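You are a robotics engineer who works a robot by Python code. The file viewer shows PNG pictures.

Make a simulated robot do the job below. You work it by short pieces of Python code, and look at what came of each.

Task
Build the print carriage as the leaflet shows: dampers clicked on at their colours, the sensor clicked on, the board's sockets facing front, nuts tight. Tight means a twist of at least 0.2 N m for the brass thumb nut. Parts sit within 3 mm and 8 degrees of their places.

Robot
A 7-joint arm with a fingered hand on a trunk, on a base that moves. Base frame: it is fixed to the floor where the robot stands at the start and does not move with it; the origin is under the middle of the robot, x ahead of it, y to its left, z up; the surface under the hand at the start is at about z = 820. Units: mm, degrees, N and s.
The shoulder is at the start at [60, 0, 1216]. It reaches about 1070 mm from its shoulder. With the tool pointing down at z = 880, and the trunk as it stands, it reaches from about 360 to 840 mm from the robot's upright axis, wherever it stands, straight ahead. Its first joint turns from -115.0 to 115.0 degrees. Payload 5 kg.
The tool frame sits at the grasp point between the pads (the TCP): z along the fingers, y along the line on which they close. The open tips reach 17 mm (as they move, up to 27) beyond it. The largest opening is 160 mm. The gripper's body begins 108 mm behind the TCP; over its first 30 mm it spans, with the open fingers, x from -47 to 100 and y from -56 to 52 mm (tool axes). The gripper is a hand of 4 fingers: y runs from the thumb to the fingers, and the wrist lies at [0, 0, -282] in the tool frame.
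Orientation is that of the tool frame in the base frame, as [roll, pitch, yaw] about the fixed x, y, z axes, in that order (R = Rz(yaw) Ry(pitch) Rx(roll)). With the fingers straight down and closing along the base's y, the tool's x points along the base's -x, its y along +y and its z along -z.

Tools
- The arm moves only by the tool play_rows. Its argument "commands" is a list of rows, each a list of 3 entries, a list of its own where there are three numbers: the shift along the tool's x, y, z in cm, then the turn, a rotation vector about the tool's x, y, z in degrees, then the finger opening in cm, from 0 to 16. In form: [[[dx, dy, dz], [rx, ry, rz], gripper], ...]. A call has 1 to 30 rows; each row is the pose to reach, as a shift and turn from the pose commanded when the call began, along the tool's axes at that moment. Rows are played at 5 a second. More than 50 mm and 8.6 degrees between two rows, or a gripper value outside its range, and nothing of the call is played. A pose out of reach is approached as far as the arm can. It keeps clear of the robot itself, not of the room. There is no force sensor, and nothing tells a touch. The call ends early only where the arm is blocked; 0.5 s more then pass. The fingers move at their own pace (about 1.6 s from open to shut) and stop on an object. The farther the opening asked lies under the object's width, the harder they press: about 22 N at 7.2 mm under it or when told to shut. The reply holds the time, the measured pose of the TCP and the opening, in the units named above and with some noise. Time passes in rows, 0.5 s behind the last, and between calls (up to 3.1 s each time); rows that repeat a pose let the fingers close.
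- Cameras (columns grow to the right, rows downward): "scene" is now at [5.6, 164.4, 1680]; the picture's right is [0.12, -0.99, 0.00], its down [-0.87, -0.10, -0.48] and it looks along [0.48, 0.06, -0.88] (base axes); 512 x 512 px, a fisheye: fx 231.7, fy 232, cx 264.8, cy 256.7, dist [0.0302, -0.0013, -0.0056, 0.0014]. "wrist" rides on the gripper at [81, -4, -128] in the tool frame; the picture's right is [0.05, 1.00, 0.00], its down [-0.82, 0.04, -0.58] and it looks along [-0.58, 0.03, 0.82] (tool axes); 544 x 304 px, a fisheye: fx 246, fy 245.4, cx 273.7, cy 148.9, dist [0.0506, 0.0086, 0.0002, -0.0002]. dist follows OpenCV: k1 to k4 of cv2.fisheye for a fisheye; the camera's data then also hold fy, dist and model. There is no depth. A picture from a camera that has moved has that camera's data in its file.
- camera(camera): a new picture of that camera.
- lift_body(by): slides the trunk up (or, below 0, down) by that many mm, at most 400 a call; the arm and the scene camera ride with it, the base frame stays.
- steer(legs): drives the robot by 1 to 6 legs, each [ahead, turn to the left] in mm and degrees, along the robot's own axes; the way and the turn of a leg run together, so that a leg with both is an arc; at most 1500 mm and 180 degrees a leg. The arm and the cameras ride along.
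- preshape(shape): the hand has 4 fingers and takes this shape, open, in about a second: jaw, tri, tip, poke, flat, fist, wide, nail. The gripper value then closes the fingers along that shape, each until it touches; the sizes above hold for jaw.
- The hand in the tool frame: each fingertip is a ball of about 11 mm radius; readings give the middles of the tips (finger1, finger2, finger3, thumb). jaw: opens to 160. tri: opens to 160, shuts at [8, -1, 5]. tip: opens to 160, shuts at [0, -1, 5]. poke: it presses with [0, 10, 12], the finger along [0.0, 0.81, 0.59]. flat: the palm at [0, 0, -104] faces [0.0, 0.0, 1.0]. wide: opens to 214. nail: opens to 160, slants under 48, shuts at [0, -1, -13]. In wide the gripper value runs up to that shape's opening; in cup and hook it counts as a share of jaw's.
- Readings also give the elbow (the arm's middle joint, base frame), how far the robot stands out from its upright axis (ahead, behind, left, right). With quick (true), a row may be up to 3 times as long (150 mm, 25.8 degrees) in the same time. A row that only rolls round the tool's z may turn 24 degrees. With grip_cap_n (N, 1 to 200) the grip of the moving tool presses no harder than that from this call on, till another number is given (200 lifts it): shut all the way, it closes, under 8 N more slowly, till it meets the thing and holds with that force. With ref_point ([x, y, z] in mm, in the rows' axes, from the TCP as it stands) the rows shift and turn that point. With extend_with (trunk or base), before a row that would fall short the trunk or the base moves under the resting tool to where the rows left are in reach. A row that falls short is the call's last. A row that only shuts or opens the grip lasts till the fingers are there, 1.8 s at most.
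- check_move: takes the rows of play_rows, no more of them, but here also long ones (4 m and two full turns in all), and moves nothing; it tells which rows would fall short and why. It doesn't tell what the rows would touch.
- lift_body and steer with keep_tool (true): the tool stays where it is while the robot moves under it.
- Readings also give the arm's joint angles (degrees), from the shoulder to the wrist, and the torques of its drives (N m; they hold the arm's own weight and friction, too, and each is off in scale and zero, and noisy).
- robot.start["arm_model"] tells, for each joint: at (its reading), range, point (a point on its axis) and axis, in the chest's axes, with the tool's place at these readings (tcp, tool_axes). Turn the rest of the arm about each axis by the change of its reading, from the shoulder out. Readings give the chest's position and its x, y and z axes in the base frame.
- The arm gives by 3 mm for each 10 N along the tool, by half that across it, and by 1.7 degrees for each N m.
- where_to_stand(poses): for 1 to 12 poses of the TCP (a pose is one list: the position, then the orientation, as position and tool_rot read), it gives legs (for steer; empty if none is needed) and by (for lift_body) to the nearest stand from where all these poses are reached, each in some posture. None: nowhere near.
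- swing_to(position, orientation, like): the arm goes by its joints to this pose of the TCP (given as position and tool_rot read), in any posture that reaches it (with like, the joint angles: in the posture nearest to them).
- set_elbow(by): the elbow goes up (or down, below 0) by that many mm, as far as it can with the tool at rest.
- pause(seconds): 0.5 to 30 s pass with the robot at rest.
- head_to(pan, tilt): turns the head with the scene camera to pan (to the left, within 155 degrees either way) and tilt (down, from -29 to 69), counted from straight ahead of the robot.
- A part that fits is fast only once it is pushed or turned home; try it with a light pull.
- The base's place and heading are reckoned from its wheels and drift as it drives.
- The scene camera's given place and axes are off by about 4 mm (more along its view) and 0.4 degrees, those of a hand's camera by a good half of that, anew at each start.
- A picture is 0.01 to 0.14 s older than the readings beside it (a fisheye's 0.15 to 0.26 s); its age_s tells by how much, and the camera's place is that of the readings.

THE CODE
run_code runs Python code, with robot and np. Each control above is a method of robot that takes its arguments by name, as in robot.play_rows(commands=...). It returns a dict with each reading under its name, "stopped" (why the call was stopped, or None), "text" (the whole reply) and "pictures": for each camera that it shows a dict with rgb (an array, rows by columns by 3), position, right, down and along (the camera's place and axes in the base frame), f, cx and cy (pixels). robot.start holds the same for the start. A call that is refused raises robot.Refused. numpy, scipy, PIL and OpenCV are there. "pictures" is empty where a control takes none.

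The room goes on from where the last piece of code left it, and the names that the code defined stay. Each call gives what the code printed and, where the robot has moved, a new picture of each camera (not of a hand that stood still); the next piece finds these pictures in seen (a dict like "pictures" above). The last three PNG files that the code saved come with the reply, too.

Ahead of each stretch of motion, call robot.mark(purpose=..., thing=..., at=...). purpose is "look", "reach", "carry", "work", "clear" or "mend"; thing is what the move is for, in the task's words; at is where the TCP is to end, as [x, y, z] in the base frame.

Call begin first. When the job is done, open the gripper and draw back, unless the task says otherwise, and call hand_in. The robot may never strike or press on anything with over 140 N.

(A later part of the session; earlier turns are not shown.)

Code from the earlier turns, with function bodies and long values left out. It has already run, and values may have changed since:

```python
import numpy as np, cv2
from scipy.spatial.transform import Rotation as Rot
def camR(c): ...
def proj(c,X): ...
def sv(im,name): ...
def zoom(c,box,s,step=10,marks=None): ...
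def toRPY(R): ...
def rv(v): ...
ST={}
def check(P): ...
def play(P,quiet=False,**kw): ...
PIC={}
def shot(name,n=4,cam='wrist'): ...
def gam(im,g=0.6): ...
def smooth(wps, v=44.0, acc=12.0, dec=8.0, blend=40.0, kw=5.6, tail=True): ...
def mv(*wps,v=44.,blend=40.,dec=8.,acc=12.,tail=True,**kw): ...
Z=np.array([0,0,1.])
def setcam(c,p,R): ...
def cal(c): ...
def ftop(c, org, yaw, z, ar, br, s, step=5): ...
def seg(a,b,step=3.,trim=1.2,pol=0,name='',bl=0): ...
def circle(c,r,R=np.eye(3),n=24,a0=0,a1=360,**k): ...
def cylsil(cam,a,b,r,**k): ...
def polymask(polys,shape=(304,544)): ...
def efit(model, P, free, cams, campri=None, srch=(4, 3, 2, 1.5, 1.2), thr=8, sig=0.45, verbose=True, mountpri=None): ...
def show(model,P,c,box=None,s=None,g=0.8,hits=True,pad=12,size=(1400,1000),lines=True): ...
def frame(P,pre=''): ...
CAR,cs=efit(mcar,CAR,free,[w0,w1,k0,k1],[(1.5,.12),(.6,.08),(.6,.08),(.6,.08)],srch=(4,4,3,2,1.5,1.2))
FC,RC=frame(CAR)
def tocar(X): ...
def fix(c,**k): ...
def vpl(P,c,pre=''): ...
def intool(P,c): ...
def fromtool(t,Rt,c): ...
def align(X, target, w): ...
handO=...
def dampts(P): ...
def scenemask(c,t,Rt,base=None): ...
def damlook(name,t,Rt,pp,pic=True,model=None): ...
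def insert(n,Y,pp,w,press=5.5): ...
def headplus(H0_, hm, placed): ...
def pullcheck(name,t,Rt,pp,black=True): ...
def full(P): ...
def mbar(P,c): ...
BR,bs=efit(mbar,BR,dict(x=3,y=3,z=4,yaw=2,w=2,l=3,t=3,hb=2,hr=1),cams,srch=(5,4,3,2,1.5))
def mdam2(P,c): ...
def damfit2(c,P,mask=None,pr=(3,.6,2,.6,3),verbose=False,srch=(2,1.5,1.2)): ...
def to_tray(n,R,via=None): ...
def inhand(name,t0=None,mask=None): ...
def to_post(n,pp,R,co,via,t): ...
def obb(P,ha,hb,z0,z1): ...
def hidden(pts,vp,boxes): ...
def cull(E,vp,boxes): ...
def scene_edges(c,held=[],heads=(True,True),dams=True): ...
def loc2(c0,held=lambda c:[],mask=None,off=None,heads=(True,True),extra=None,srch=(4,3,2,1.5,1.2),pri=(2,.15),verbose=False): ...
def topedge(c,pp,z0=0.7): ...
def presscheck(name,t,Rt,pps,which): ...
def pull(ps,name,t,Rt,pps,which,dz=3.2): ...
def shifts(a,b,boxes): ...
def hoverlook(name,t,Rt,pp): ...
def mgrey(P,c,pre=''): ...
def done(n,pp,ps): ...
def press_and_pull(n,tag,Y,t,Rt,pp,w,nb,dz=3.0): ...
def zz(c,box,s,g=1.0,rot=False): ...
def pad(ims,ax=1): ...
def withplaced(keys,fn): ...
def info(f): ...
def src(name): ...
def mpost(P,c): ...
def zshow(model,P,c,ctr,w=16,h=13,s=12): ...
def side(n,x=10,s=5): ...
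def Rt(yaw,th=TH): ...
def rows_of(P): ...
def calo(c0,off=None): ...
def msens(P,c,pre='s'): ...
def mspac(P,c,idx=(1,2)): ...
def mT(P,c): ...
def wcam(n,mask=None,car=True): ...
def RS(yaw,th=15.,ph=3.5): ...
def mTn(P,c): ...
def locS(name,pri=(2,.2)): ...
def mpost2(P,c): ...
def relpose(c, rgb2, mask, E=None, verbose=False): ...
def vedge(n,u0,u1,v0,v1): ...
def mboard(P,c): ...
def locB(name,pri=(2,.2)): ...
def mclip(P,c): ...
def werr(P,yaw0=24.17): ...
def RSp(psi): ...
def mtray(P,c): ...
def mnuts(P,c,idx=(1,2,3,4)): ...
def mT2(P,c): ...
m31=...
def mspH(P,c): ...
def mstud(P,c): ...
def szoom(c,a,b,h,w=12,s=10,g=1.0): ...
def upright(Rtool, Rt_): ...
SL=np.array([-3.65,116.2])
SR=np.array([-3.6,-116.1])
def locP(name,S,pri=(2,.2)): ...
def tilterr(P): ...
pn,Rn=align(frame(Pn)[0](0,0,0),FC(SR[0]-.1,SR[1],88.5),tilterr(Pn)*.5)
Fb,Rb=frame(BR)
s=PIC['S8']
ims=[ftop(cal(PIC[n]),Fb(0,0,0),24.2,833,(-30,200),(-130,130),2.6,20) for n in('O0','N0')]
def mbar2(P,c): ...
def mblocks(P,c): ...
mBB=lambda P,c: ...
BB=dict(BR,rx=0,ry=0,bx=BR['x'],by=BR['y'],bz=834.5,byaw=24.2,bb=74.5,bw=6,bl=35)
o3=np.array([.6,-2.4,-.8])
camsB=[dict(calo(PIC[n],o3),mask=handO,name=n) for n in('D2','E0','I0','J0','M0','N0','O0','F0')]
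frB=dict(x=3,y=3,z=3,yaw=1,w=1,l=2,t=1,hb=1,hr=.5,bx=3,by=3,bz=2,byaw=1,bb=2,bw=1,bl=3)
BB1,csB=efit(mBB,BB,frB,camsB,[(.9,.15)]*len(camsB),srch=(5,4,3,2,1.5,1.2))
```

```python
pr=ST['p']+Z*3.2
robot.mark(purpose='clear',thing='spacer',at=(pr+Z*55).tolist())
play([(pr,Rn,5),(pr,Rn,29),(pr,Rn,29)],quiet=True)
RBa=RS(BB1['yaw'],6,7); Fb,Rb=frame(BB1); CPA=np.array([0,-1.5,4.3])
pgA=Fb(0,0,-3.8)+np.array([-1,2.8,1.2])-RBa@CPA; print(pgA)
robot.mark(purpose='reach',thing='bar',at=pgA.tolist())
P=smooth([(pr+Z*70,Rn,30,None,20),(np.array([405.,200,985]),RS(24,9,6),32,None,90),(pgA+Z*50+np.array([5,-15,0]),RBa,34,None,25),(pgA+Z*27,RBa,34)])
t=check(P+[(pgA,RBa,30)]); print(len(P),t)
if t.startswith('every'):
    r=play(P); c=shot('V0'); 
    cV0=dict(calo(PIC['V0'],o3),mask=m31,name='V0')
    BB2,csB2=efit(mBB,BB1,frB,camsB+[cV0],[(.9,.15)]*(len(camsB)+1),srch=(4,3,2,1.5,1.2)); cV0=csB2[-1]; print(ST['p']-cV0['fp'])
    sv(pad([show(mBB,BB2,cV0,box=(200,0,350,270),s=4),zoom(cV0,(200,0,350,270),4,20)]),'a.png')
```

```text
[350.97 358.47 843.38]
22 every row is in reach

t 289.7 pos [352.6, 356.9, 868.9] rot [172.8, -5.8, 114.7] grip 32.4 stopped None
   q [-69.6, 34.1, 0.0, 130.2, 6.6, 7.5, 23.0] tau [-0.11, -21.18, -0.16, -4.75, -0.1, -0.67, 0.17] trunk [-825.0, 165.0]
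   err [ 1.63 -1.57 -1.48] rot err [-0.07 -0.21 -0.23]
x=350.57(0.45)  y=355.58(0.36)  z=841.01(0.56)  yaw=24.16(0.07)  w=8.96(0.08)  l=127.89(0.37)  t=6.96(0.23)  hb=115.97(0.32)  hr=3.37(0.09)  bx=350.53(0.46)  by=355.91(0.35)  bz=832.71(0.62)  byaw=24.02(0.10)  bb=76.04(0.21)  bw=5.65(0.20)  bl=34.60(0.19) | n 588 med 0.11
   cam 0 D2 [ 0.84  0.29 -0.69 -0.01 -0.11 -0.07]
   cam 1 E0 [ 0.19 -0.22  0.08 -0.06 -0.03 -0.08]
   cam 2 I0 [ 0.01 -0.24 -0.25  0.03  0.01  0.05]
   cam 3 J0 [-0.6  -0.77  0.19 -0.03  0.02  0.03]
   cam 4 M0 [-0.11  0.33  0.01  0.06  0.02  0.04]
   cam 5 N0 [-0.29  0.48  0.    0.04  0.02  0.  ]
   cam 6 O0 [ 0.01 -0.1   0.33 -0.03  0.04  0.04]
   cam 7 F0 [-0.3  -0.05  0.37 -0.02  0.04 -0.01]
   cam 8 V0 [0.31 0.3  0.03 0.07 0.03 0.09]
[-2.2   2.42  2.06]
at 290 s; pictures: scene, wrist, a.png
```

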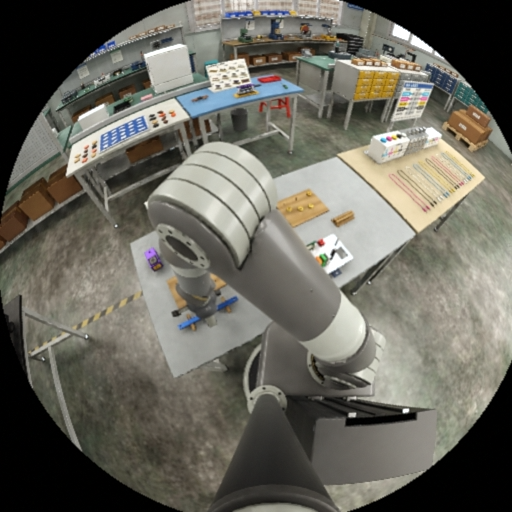

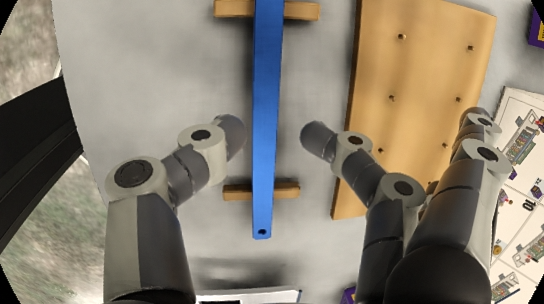

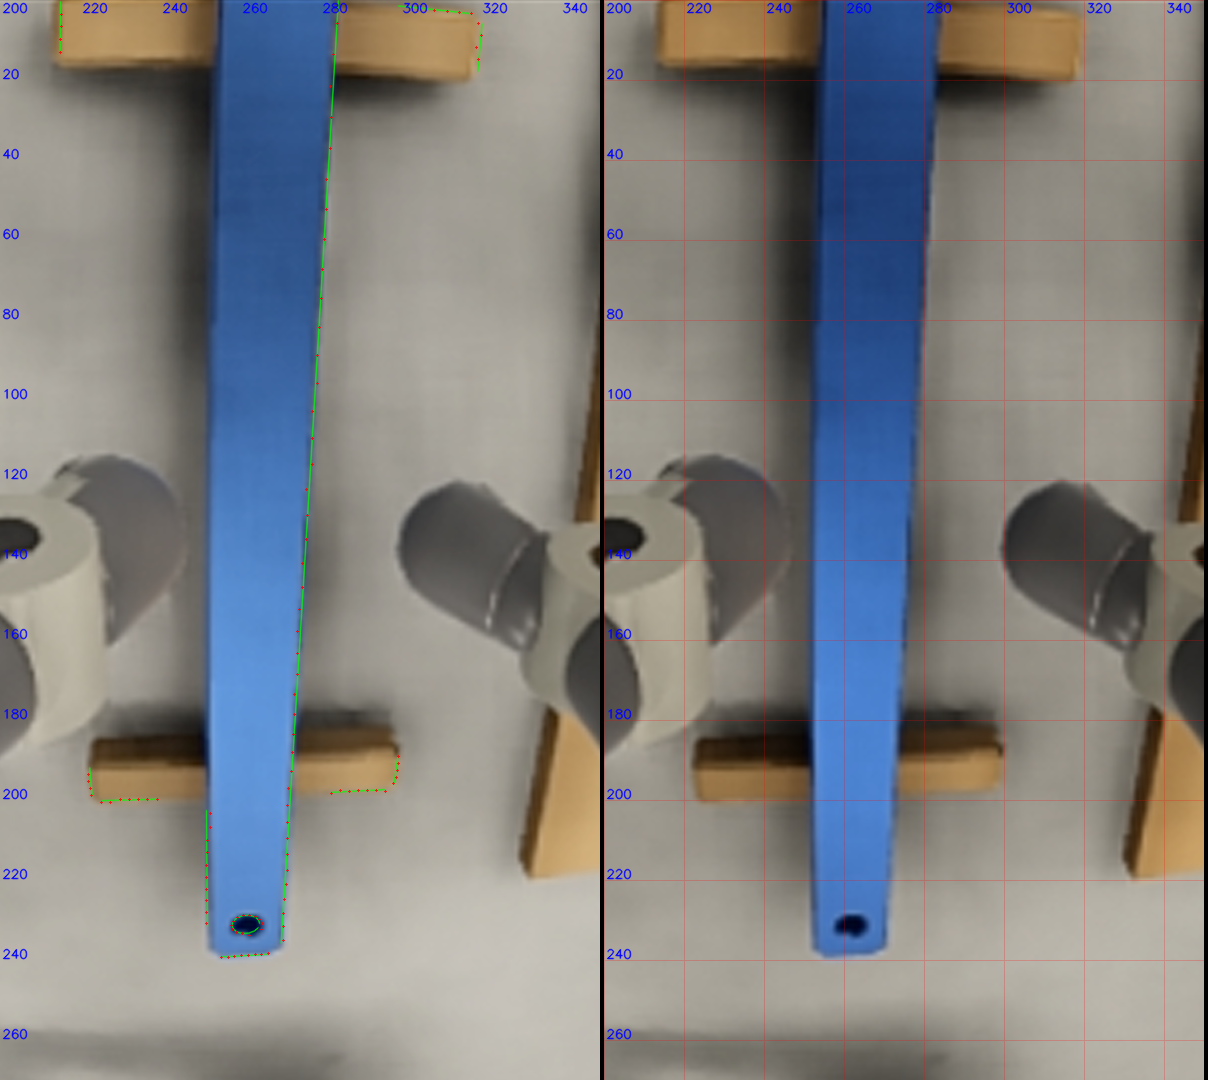

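```python
co=ST['p']-cV0['fp']; Fb,Rb=frame(BB2); RBa=RS(BB2['yaw'],6,7)
pgA=Fb(0,0,-3.3)+co-RBa@CPA; print(pgA)
r=play(smooth([(pgA,RBa,28)],v=8)+[(pgA,RBa,7)]); print(r['fingertips'])
c=shot('V1'); sv(zoom(c,(180,0,400,280),4,20),'a.png')
```

```text
[349.43 357.99 844.19]
t 292.2 pos [350.8, 356.6, 843.1] rot [172.7, -5.8, 114.7] grip 18.6 stopped None
   q [-69.1, 38.1, 0.8, 129.6, 7.7, 3.5, 23.8] tau [0.02, -21.49, 0.1, -4.8, -0.12, -0.78, 0.09] trunk [-825.0, 165.0]
   err [ 1.37 -1.39 -1.09] rot err [-0.03 -0.3  -0.23]
[[29.9, 110.2, -4.5], [0.3, 15.6, 4.2], [-30.1, 110.8, -4.0], [-0.3, -18.8, 2.8]]
at 292 s; pictures: scene, wrist, a.png
```

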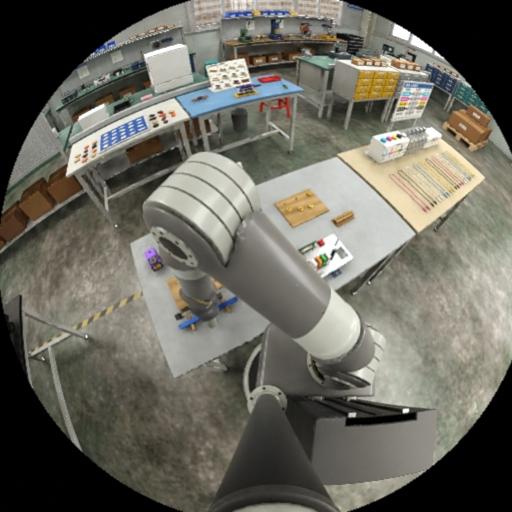

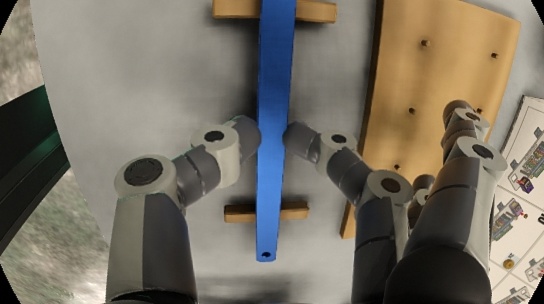

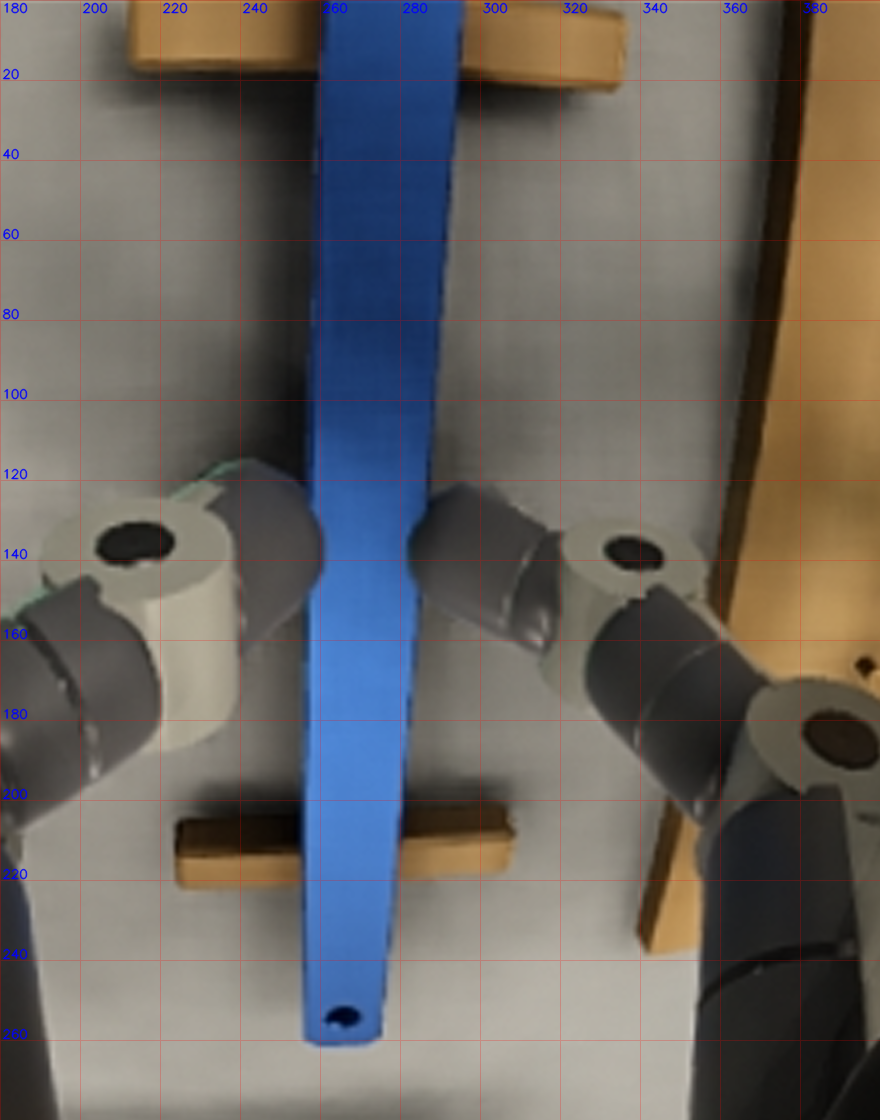

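```python
mA=polymask([[(85,304),(108,200),(112,172),(155,150),(186,135),(191,120),(232,110),(252,114),(264,128),(264,148),(245,168),(240,190),(195,212),(198,304)],[(279,130),(290,115),(348,126),(400,165),(410,92),(450,84),(510,150),(500,304),(340,304),(343,205),(310,172),(279,152)]])
def mbarH(P,c):
    F,R=frame(P); v=vpl(P,c); w,l,t=P['w'],P['l'],P['t']; E=[]
    for s in(1,-1):
        z=-t if v[0]*s>w else 0
        E+=[seg(F(s*w,-l+4,z),F(s*w,l-4,z),4,name='edge')]
    E+=[seg(F(-w+3,-l,0),F(w-3,-l,0),1.,0,name='end'),circle(F(0,-P['hb'],0),P['hr'],R,16,name='hole')]
    return E
cV1=calo(PIC['V1'],cV0['position']-cal(PIC['V0'])['position']); cV1['mask']=mA
_,(cV1,)=efit(mblocks,BB2,{},[cV1],[(1,.15)],srch=(3,2,1.5))
# bar in its own frame's parameters: no sliding along its length
def mrel(base,model):
    Fb_,Rb_=frame(base)
    def pose(D):
        o=Fb_(D['da'],D['db'],D['dz']); R_=Rb_@rv([D['wa'],D['wb'],D['wz']]); yaw=np.degrees(np.arctan2(R_[1,0],R_[0,0])); w=Rot.from_matrix(R_@rv([0,0,-yaw])).as_rotvec(degrees=True)
        return dict(base,x=o[0],y=o[1],z=o[2],yaw=yaw+w[2],rx=w[0],ry=w[1])
    return (lambda D,c:model(pose(D),c)),pose
D0=dict(da=0,db=0,dz=0,wa=0,wb=0,wz=0)
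m,pose=mrel(BB2,mbarH); D1,(cc,)=efit(m,dict(D0,dz=1),dict(da=2,db=.15,dz=1.5,wa=1,wb=1,wz=1),[fix(cV1,mask=mA)],srch=(3,2,1.5,1.2))
tA,RtA=intool(pose(D1),cV1); print(tA)
robot.mark(purpose='carry',thing='bar',at=FC(-3.6,0,75).tolist())
sv(show(m,D1,cc,box=(230,0,320,275),s=4),'a.png')
```

```text
| n 38 med 0.26
   cam 0  [-0.44  1.95 -0.07  0.07 -0.03  0.08]
da=0.11(0.16)  db=-0.01(0.15)  dz=-1.94(0.73)  wa=-1.12(0.35)  wb=-1.31(0.84)  wz=-0.25(0.07) | n 109 med 0.26
[-1.64 -0.77  2.98]
at 292 s; pictures: a.png
```

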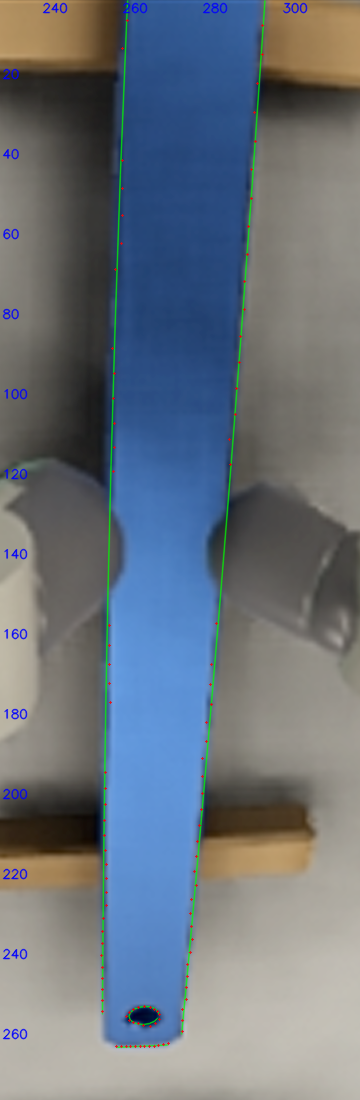

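```python
def mblocks(P,c):
    F,R=frame(dict(x=P['bx'],y=P['by'],z=P['bz'],yaw=P['byaw'])); E=[]; v=R.T@(c['position']-F(0,0,0))
    for e in(1,-1):
        b=e*P['bb']
        for s in(1,-1):
            sil=(v[1]-b-s*P['bw'])*s<0
            if sil or (e==1 and s==-1 and abs(v[0])<40): E+=[seg(F(q*14,b+s*P['bw'],0),F(q*(P['bl']-2),b+s*P['bw'],0),1.5,0,name='blk') for q in(1,-1)]
            if v[0]*s<P['bl']: E+=[seg(F(s*P['bl'],b-P['bw']+1.5,0),F(s*P['bl'],b+P['bw']-1.5,0),1.2,0,name='blkend')]
    return E
def cmdcam(name,cref,nref):
    # camera of picture name from the localised cref (picture nref) and the commanded change
    a,b=PIC[nref],PIC[name]; dR=b['cR']@a['cR'].T; fp=cref['fp']+b['cp']-a['cp']; fR=dR@cref['fR']
    c=setcam(cal(b),fp+dR@(cref['position']-cref['fp']),dR@camR(cref)); c['fp']=fp; c['fR']=fR; c['vp']=c['position'].copy(); return c
cV0['mask']=m31
cV1=cmdcam('V1',cV0,'V0'); cV1['mask']=mA
BB3,(c0_,cV1)=efit(mblocks,BB2,dict(bx=1,by=1,bz=1,byaw=.3,bb=.5,bw=.3,bl=.5),[cV0,cV1],[None,(.4,.08)],srch=(3,2,1.5))
def mbarH(P,c):
    F,R=frame(P); w,l=P['w'],P['l']; E=[]
    E+=[seg(F(w,-l+4,0),F(w,l-4,0),4,name='edge'),seg(F(-w+P.get('cf',0),-l+4,0),F(-w+P.get('cf',0),l-4,0),4,name='edgeL')]
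    E+=[seg(F(-w+3,-l,0),F(w-3,-l,0),1.,0,name='end'),circle(F(0,-P['hb'],0),P['hr'],R,16,name='hole')]
    return E
BB4,(c0_,)=efit(mbarH,dict(BB2,cf=0),dict(cf=1,w=.3,l=.3,hb=.3),[fix(cV0,mask=m31)],srch=(2,1.5,1.2))
m,pose=mrel(BB4,mbarH); D1,(cc,)=efit(m,dict(D0,dz=.5),dict(da=2,db=.15,dz=1.5,wa=1,wb=.2,wz=1),[fix(cV1,mask=mA)],srch=(3,2,1.5,1.2))
tA,RtA=intool(pose(D1),cV1); print(tA)
sv(pad([show(mbarH,BB4,c0_,box=(230,0,320,275),s=4,g=.6),show(lambda D,c:m(D,c)+mblocks(BB3,c),D1,cc,box=(200,0,345,275),s=4,g=.6)]),'a.png')
```

```text
bx=350.63(0.21)  by=355.85(0.23)  bz=833.25(0.66)  byaw=24.17(0.07)  bb=75.85(0.31)  bw=5.81(0.09)  bl=34.42(0.16) | n 169 med 0.21
   cam 1  [ 0.3  -0.35 -0.92  0.04  0.01 -0.03]
cf=0.33(0.08)  w=8.94(0.06)  l=127.88(0.23)  hb=116.00(0.24) | n 129 med 0.2
da=0.07(0.10)  db=-0.01(0.15)  dz=-0.25(0.58)  wa=-0.49(0.28)  wb=0.01(0.20)  wz=-0.18(0.07) | n 110 med 0.26
[ 0.85 -1.08  0.41]
at 292 s; pictures: a.png
```

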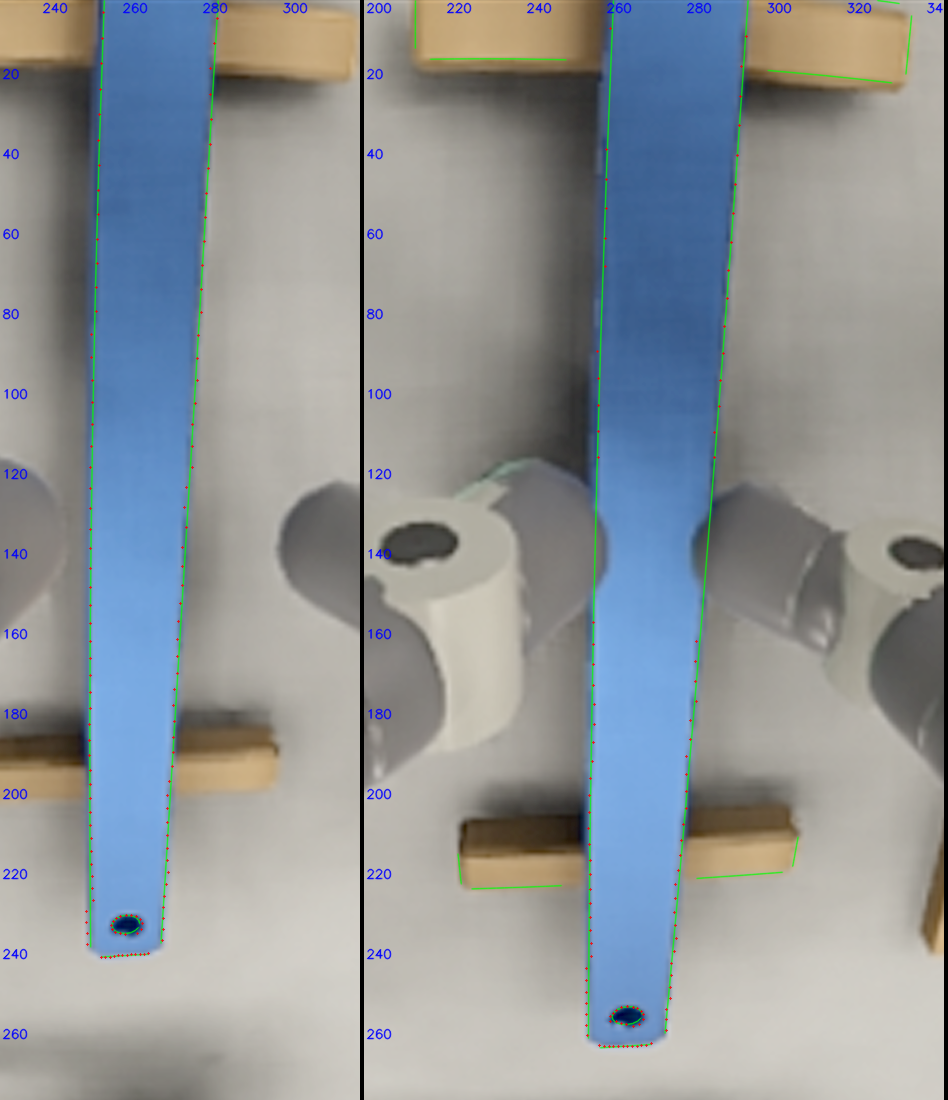

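```python
p0=ST['p'].copy()
r=mv((p0+Z*30,ST['R'],7),v=10); print(r['fingertips']); c=shot('V2')
cV2=cmdcam('V2',cV1,'V1'); cV2['mask']=mA
m,pose=mrel(dict(BB4,**fromtool(tA,RtA,cV2)),mbarH); D2,(cc,)=efit(m,D0,dict(da=2,db=.15,dz=.5,wa=2,wb=.2,wz=1),[fix(cV2,mask=mA)],srch=(4,3,2,1.5,1.2))
sv(pad([zoom(cV2,(200,0,345,275),4,20),show(m,D2,cc,box=(230,0,320,275),s=4,g=.6)]),'a.png')
```

```text
t 293.6 pos [350.6, 357.5, 871.5] rot [172.7, -5.8, 114.7] grip 18.6 stopped None
   q [-69.9, 33.4, -0.2, 130.6, 6.6, 7.9, 22.9] tau [-0.85, -21.2, -0.77, -5.28, -0.18, -0.52, 0.04] trunk [-825.0, 165.0]
   err [ 1.17 -0.49 -2.69] rot err [-0.03 -0.3  -0.23]
[[29.9, 95.0, 3.6], [0.3, 15.6, 4.2], [-29.4, 97.0, 3.6], [-0.3, -18.8, 2.8]]
da=0.20(0.07)  db=0.00(0.15)  dz=0.09(0.37)  wa=0.02(0.20)  wb=-0.01(0.20)  wz=0.05(0.05) | n 115 med 0.22
at 294 s; pictures: scene, wrist, a.png
```

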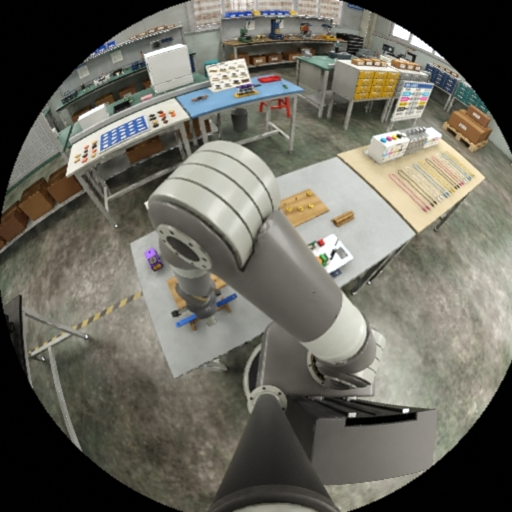

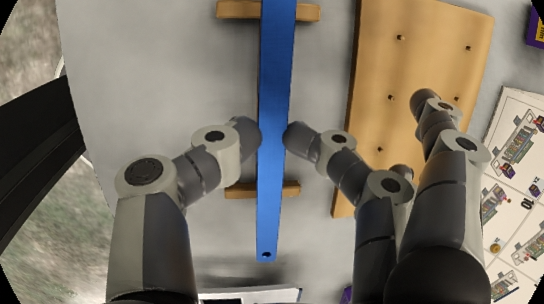

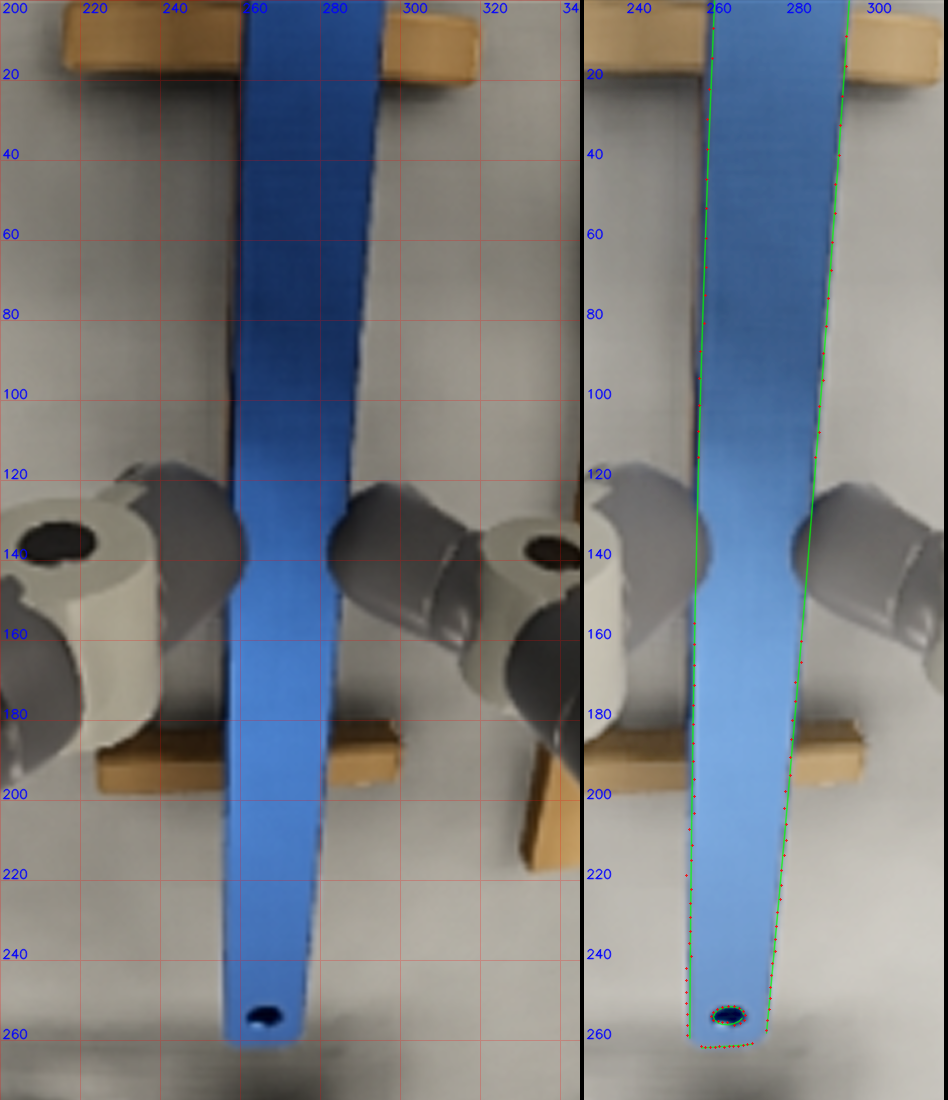

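```python
tA,RtA=intool(pose(D2),cV2)
Rp=rv([0,0,24.17])@RtA.T; ph_=FC(-3.65,.05,101)+RC@np.array([.5,1.7,1.9])-Rp@tA; print(ph_,toRPY(Rp))
p0=ST['p'].copy()
P=smooth([(np.array([p0[0]+3,p0[1]-25,982]),ST['R'],7,None,70),(ph_+Z*21+RC@np.array([2,30,0]),Rp,7,None,30),(ph_,Rp,7)],v=36,acc=9,dec=6)
t=check(P); print(len(P),t)
mA2=mA|polymask([[(253,0),(299,0),(286,130),(278,266),(252,266)]])
def locA(name,pri=(2,.2)):
    c=loc2(cal(PIC[name]),mask=mA2,verbose=True,pri=pri,extra=lambda c:xtra(c))
    m,pose=mrel(dict(BB4,**fromtool(tA,RtA,c)),mbarH); D2,(cc,)=efit(m,D0,dict(da=1,db=.1,dz=.3,wa=1,wb=.2,wz=1),[fix(c,mask=mA)],srch=(3,2,1.5,1.2))
    Pn=pose(D2); F,_=frame(Pn)
    print('holes (bottom) L',tocar(F(0,116,-8))-[*SL,0],'R',tocar(F(0,-116,-8))-[*SR,0],'cmd-model',RC.T@(ST['p']-c['fp']))
    return c,Pn,cc
xtra=lambda c:[]
if t.startswith('every'):
    r=play(P+[P[-1]]); print(r['fingertips']); c=shot('V3'); cV3,Pn,cc=locA('V3')
    sv(pad([show(lambda P,c:cV3['E']+mbarH(Pn,c),CAR,cV3,box=(150,0,390,304),s=3.3),zoom(cV3,(200,0,340,304),3.3,20)]),'a.png')
```

```text
[477.88 -44.81 961.62] [172.75  -6.42 114.92]
20 every row is in reach

t 297.9 pos [478.9, -45.9, 961.3] rot [172.6, -6.4, 114.9] grip 18.4 stopped None
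   q [-10.7, 16.3, -11.6, 139.0, 22.4, 30.3, -72.0] tau [-0.38, -16.04, -0.42, -6.2, 0.1, -0.17, 0.12] trunk [-825.0, 165.0]
   err [ 1.02 -1.09 -0.32] rot err [ 0.04 -0.14 -0.04]
[[29.9, 95.0, 3.6], [0.3, 15.6, 4.2], [-29.4, 97.0, 3.6], [-0.3, -18.8, 2.8]]
 | n 241 med 0.2
   cam 0  [-1.17  0.74 -1.24 -0.02 -0.23  0.1 ]
da=0.15(0.06)  db=0.00(0.10)  dz=0.12(0.28)  wa=0.13(0.16)  wb=-0.03(0.20)  wz=-0.07(0.05) | n 107 med 0.29
holes (bottom) L [-0.63 -0.28 92.79] R [-0.69  0.02 92.8 ] cmd-model [1.33 1.83 2.22]
at 298 s; pictures: scene, wrist, a.png
```

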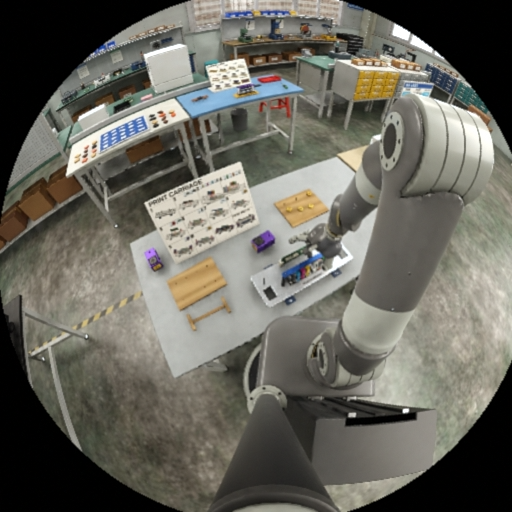

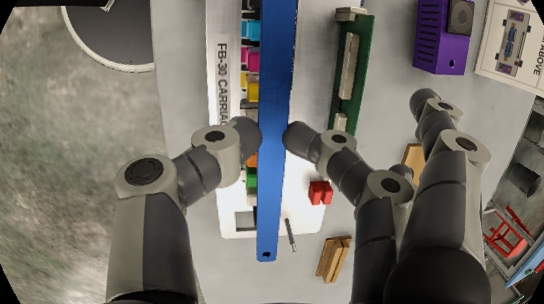

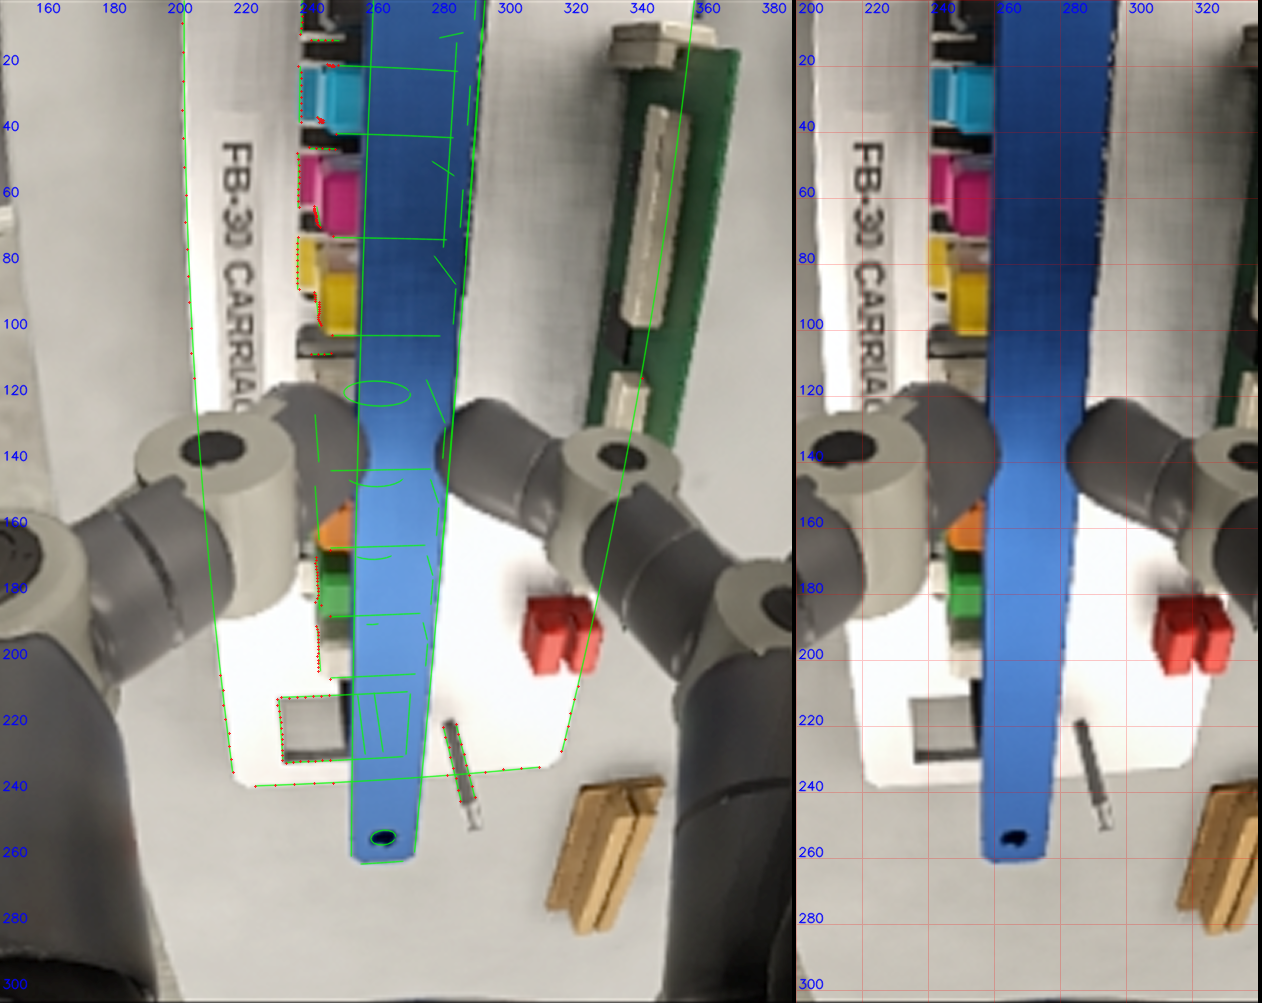

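```python
Rn=ST['R']; pn=ST['p']+RC@np.array([.55,.1,0])
robot.mark(purpose='work',thing='bar',at=(pn-Z*26.5).tolist())
r=play([(pn-Z*d,Rn,7) for d in(1.5,3.7,5.5,7,8.6,10.5,12.5,13.8,14,14)]); print(r['fingertips']); c=shot('V4'); cV4,Pn,cc=locA('V4')
sv(pad([show(lambda P,c:mbarH(Pn,c)+[circle(FC(*SR,86),2)],CAR,cV4,box=(245,225,295,275),s=12,g=.6),zoom(cV4,(200,0,340,304),3.3,20)]),'a.png')
```

```text
t 300.0 pos [478.8, -44.2, 947.0] rot [172.7, -6.4, 115.1] grip 18.4 stopped None
   q [-9.3, 18.5, -10.0, 139.0, 25.4, 28.0, -73.9] tau [0.13, -16.92, -1.26, -7.46, 0.13, -1.02, 0.16] trunk [-825.0, 165.0]
   err [ 0.46  0.29 -0.62] rot err [-0.   -0.05  0.17]
[[29.9, 95.0, 3.6], [-0.2, 15.3, 3.9], [-29.4, 97.0, 3.6], [-0.3, -18.8, 2.8]]
 | n 260 med 0.28
   cam 0  [-0.44  1.13 -0.06 -0.11 -0.17  0.01]
da=-0.16(0.06)  db=0.00(0.10)  dz=0.13(0.27)  wa=0.24(0.20)  wb=-0.02(0.20)  wz=0.60(0.06) | n 88 med 0.31
holes (bottom) L [-1.04  0.85 79.65] R [ 1.6   1.16 79.38] cmd-model [0.61 0.8  1.51]
at 300 s; pictures: scene, wrist, a.png
```

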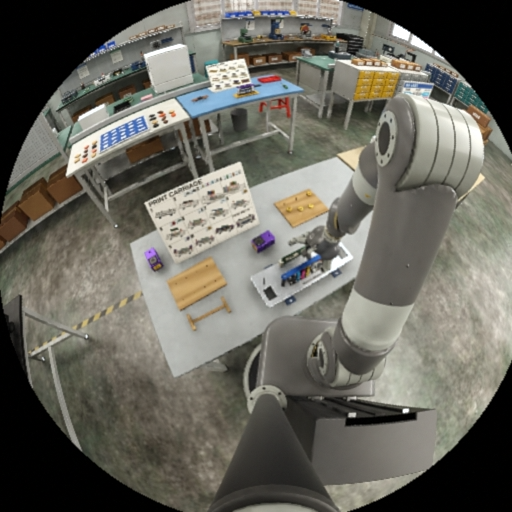

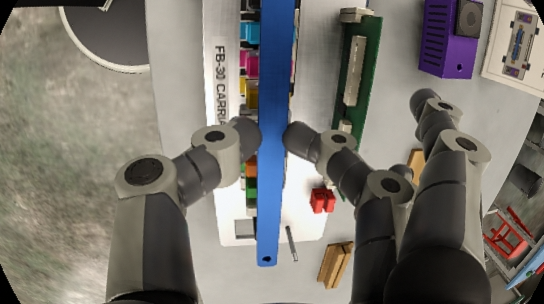

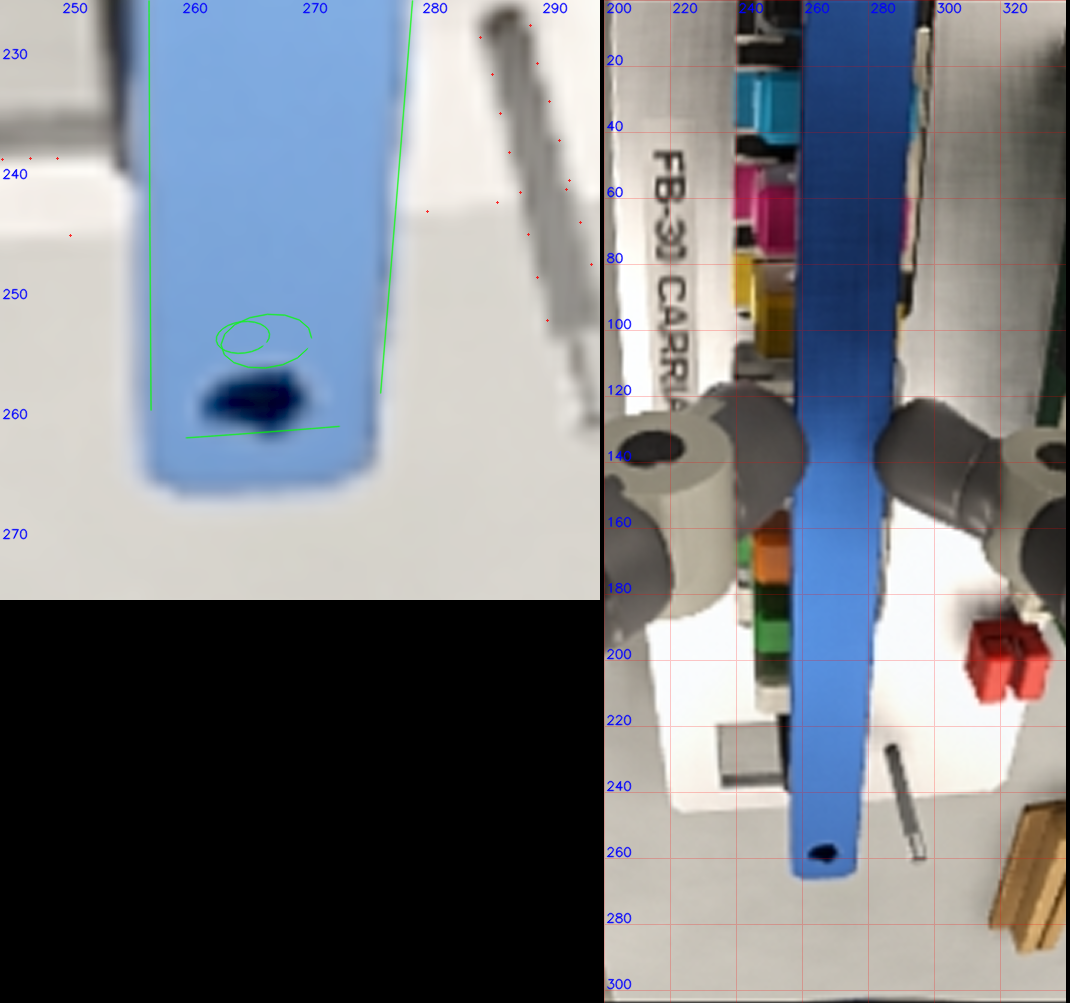

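```python
m,pose=mrel(dict(BB4,**fromtool(tA,RtA,cV4)),mbarH); D2,(cc,)=efit(m,dict(D0,wa=-2.8),dict(da=1,db=.15,dz=.4,wa=1,wb=.3,wz=1),[fix(cV4,mask=mA)],srch=(3,2,1.5,1.2))
Pn=pose(D2); F,_=frame(Pn)
print('L',tocar(F(0,116,-8))-[*SL,0],'R',tocar(F(0,-116,-8))-[*SR,0])
ov=lambda P,c:mbarH(Pn,c)+[circle(FC(*SR,86),2),circle(FC(*SR,94),3.4)]+cylsil(c,FC(*SR,0),FC(*SR,66),7.78)+[circle(FC(*SR,66),7.78)]+cylsil(c,FC(36.3,-176,0),FC(36.3,-176,57),2.8)
sv(pad([show(ov,CAR,cV4,box=(240,200,300,275),s=13,g=.6,hits=False),gam(zoom(cV4,(240,200,300,275),13,10),.5)]),'a.png')
s=shot('S9',cam='scene'); sv(zoom(s,(262,235,352,305),12,10),'b.png')
```

```text
da=-0.08(0.07)  db=0.01(0.15)  dz=0.11(0.34)  wa=-2.40(0.19)  wb=-0.04(0.30)  wz=-0.02(0.05) | n 113 med 0.24
L [ 0.33  0.38 74.3 ] R [ 0.4   0.91 84.72]
at 300 s; pictures: a.png, b.png
```

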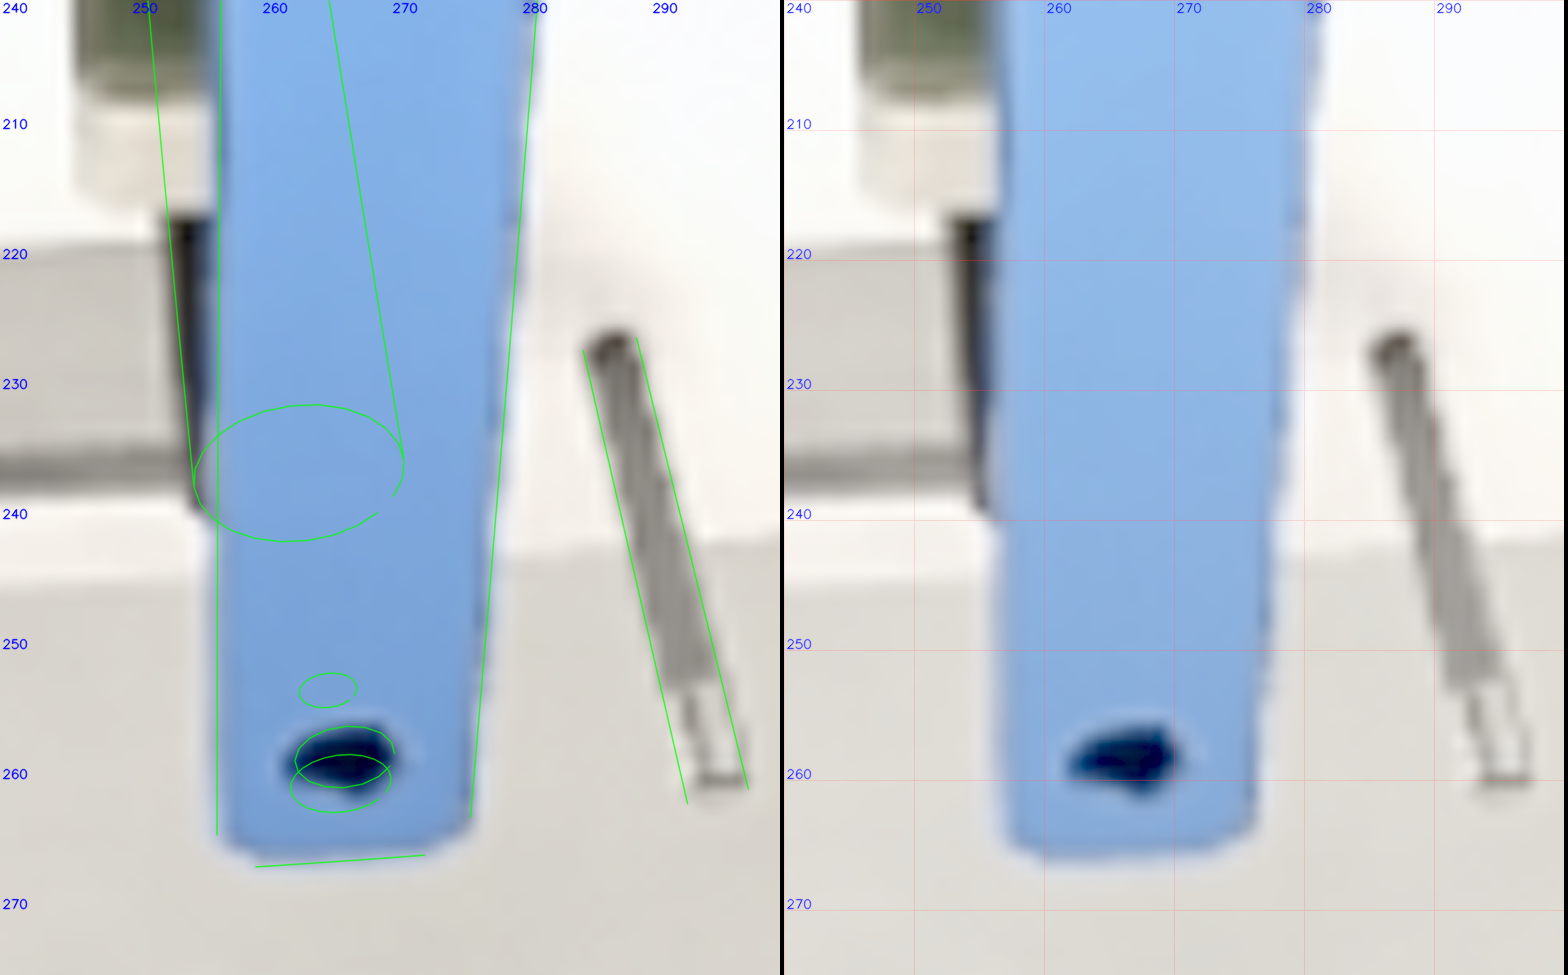

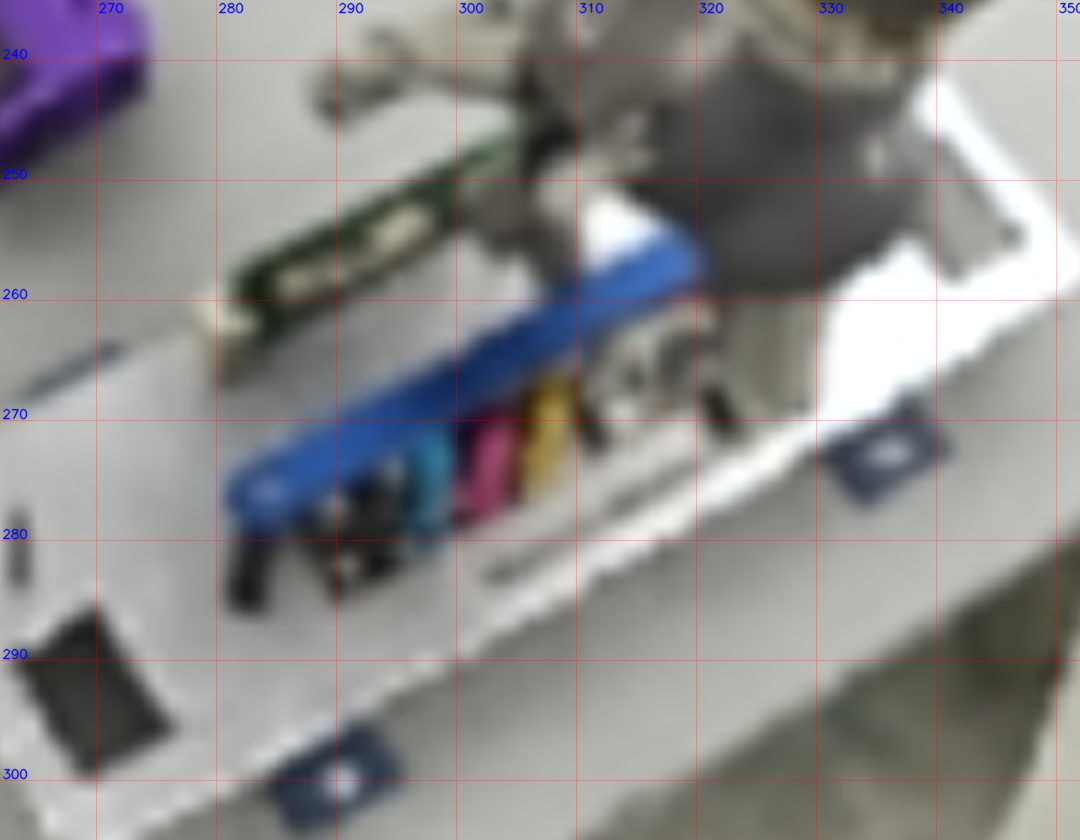

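```python
robot.mark(purpose='mend',thing='bar',at=ST['p'].tolist())
align.co=ST['p']-cV4['fp']; X=F(0,0,-4)
pa=ST['p']+RC@np.array([-.3,-1.0,0])
pb_,Rb_=align(X,X+RC@np.array([-.3,-1.0,-.5]),[-2.6,0,0])
r=play([(pa,Rn,7),(pa,Rn,7)]+smooth([(pb_,Rb_,7)],v=5)+[(pb_,Rb_,7)]); c=shot('V5')
def locA2(name,wa0):
    c=loc2(cal(PIC[name]),mask=mA2,verbose=True,pri=(2,.2)); best=None
    for w0 in wa0:
        m,pose=mrel(dict(BB4,**fromtool(tA,RtA,c)),mbarH); D2,(cc,)=efit(m,dict(D0,wa=w0),dict(da=1,db=.15,dz=.4,wa=1,wb=.3,wz=1),[fix(c,mask=mA)],srch=(3,2,1.5,1.2),verbose=False)
        sc=(np.abs(efit.e)<.5).sum()
        if best is None or sc>best[0]: best=(sc,D2,pose(D2),cc)
    sc,D2,Pn,cc=best; F,_=frame(Pn); print({k:round(float(v),2) for k,v in D2.items()})
    print('holes (bottom) L',tocar(F(0,116,-8))-[*SL,0],'R',tocar(F(0,-116,-8))-[*SR,0],'cmd-model',RC.T@(ST['p']-c['fp']))
    return c,Pn,cc
cV5,Pn,cc=locA2('V5',(0,-1.5,-3,-4.5))
sv(pad([show(ov,CAR,cV5,box=(240,200,300,280),s=12,g=.6,hits=False),zoom(cV5,(200,0,340,304),3.2,20)]),'a.png')
```

```text
t 301.7 pos [477.8, -44.9, 945.5] rot [172.5, -9.0, 115.1] grip 18.4 stopped None
   q [-6.5, 19.5, -8.9, 137.9, 26.3, 31.0, -77.6] tau [1.0, -16.89, -1.49, -8.02, 0.2, -0.58, -0.02] trunk [-825.0, 165.0]
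   err [-0.76  0.8  -1.58] rot err [ 0.07 -0.2   0.14]
 | n 286 med 0.26
   cam 0  [-0.69  1.05 -0.32 -0.3  -0.24  0.06]
{'da': 0.09, 'db': 0.01, 'dz': 0.05, 'wa': -4.1, 'wb': -0.04, 'wz': -0.33}
holes (bottom) L [-0.01  0.06 74.47] R [-0.55  0.48 82.04] cmd-model [1.13 0.09 2.2 ]
at 302 s; pictures: scene, wrist, a.png
```

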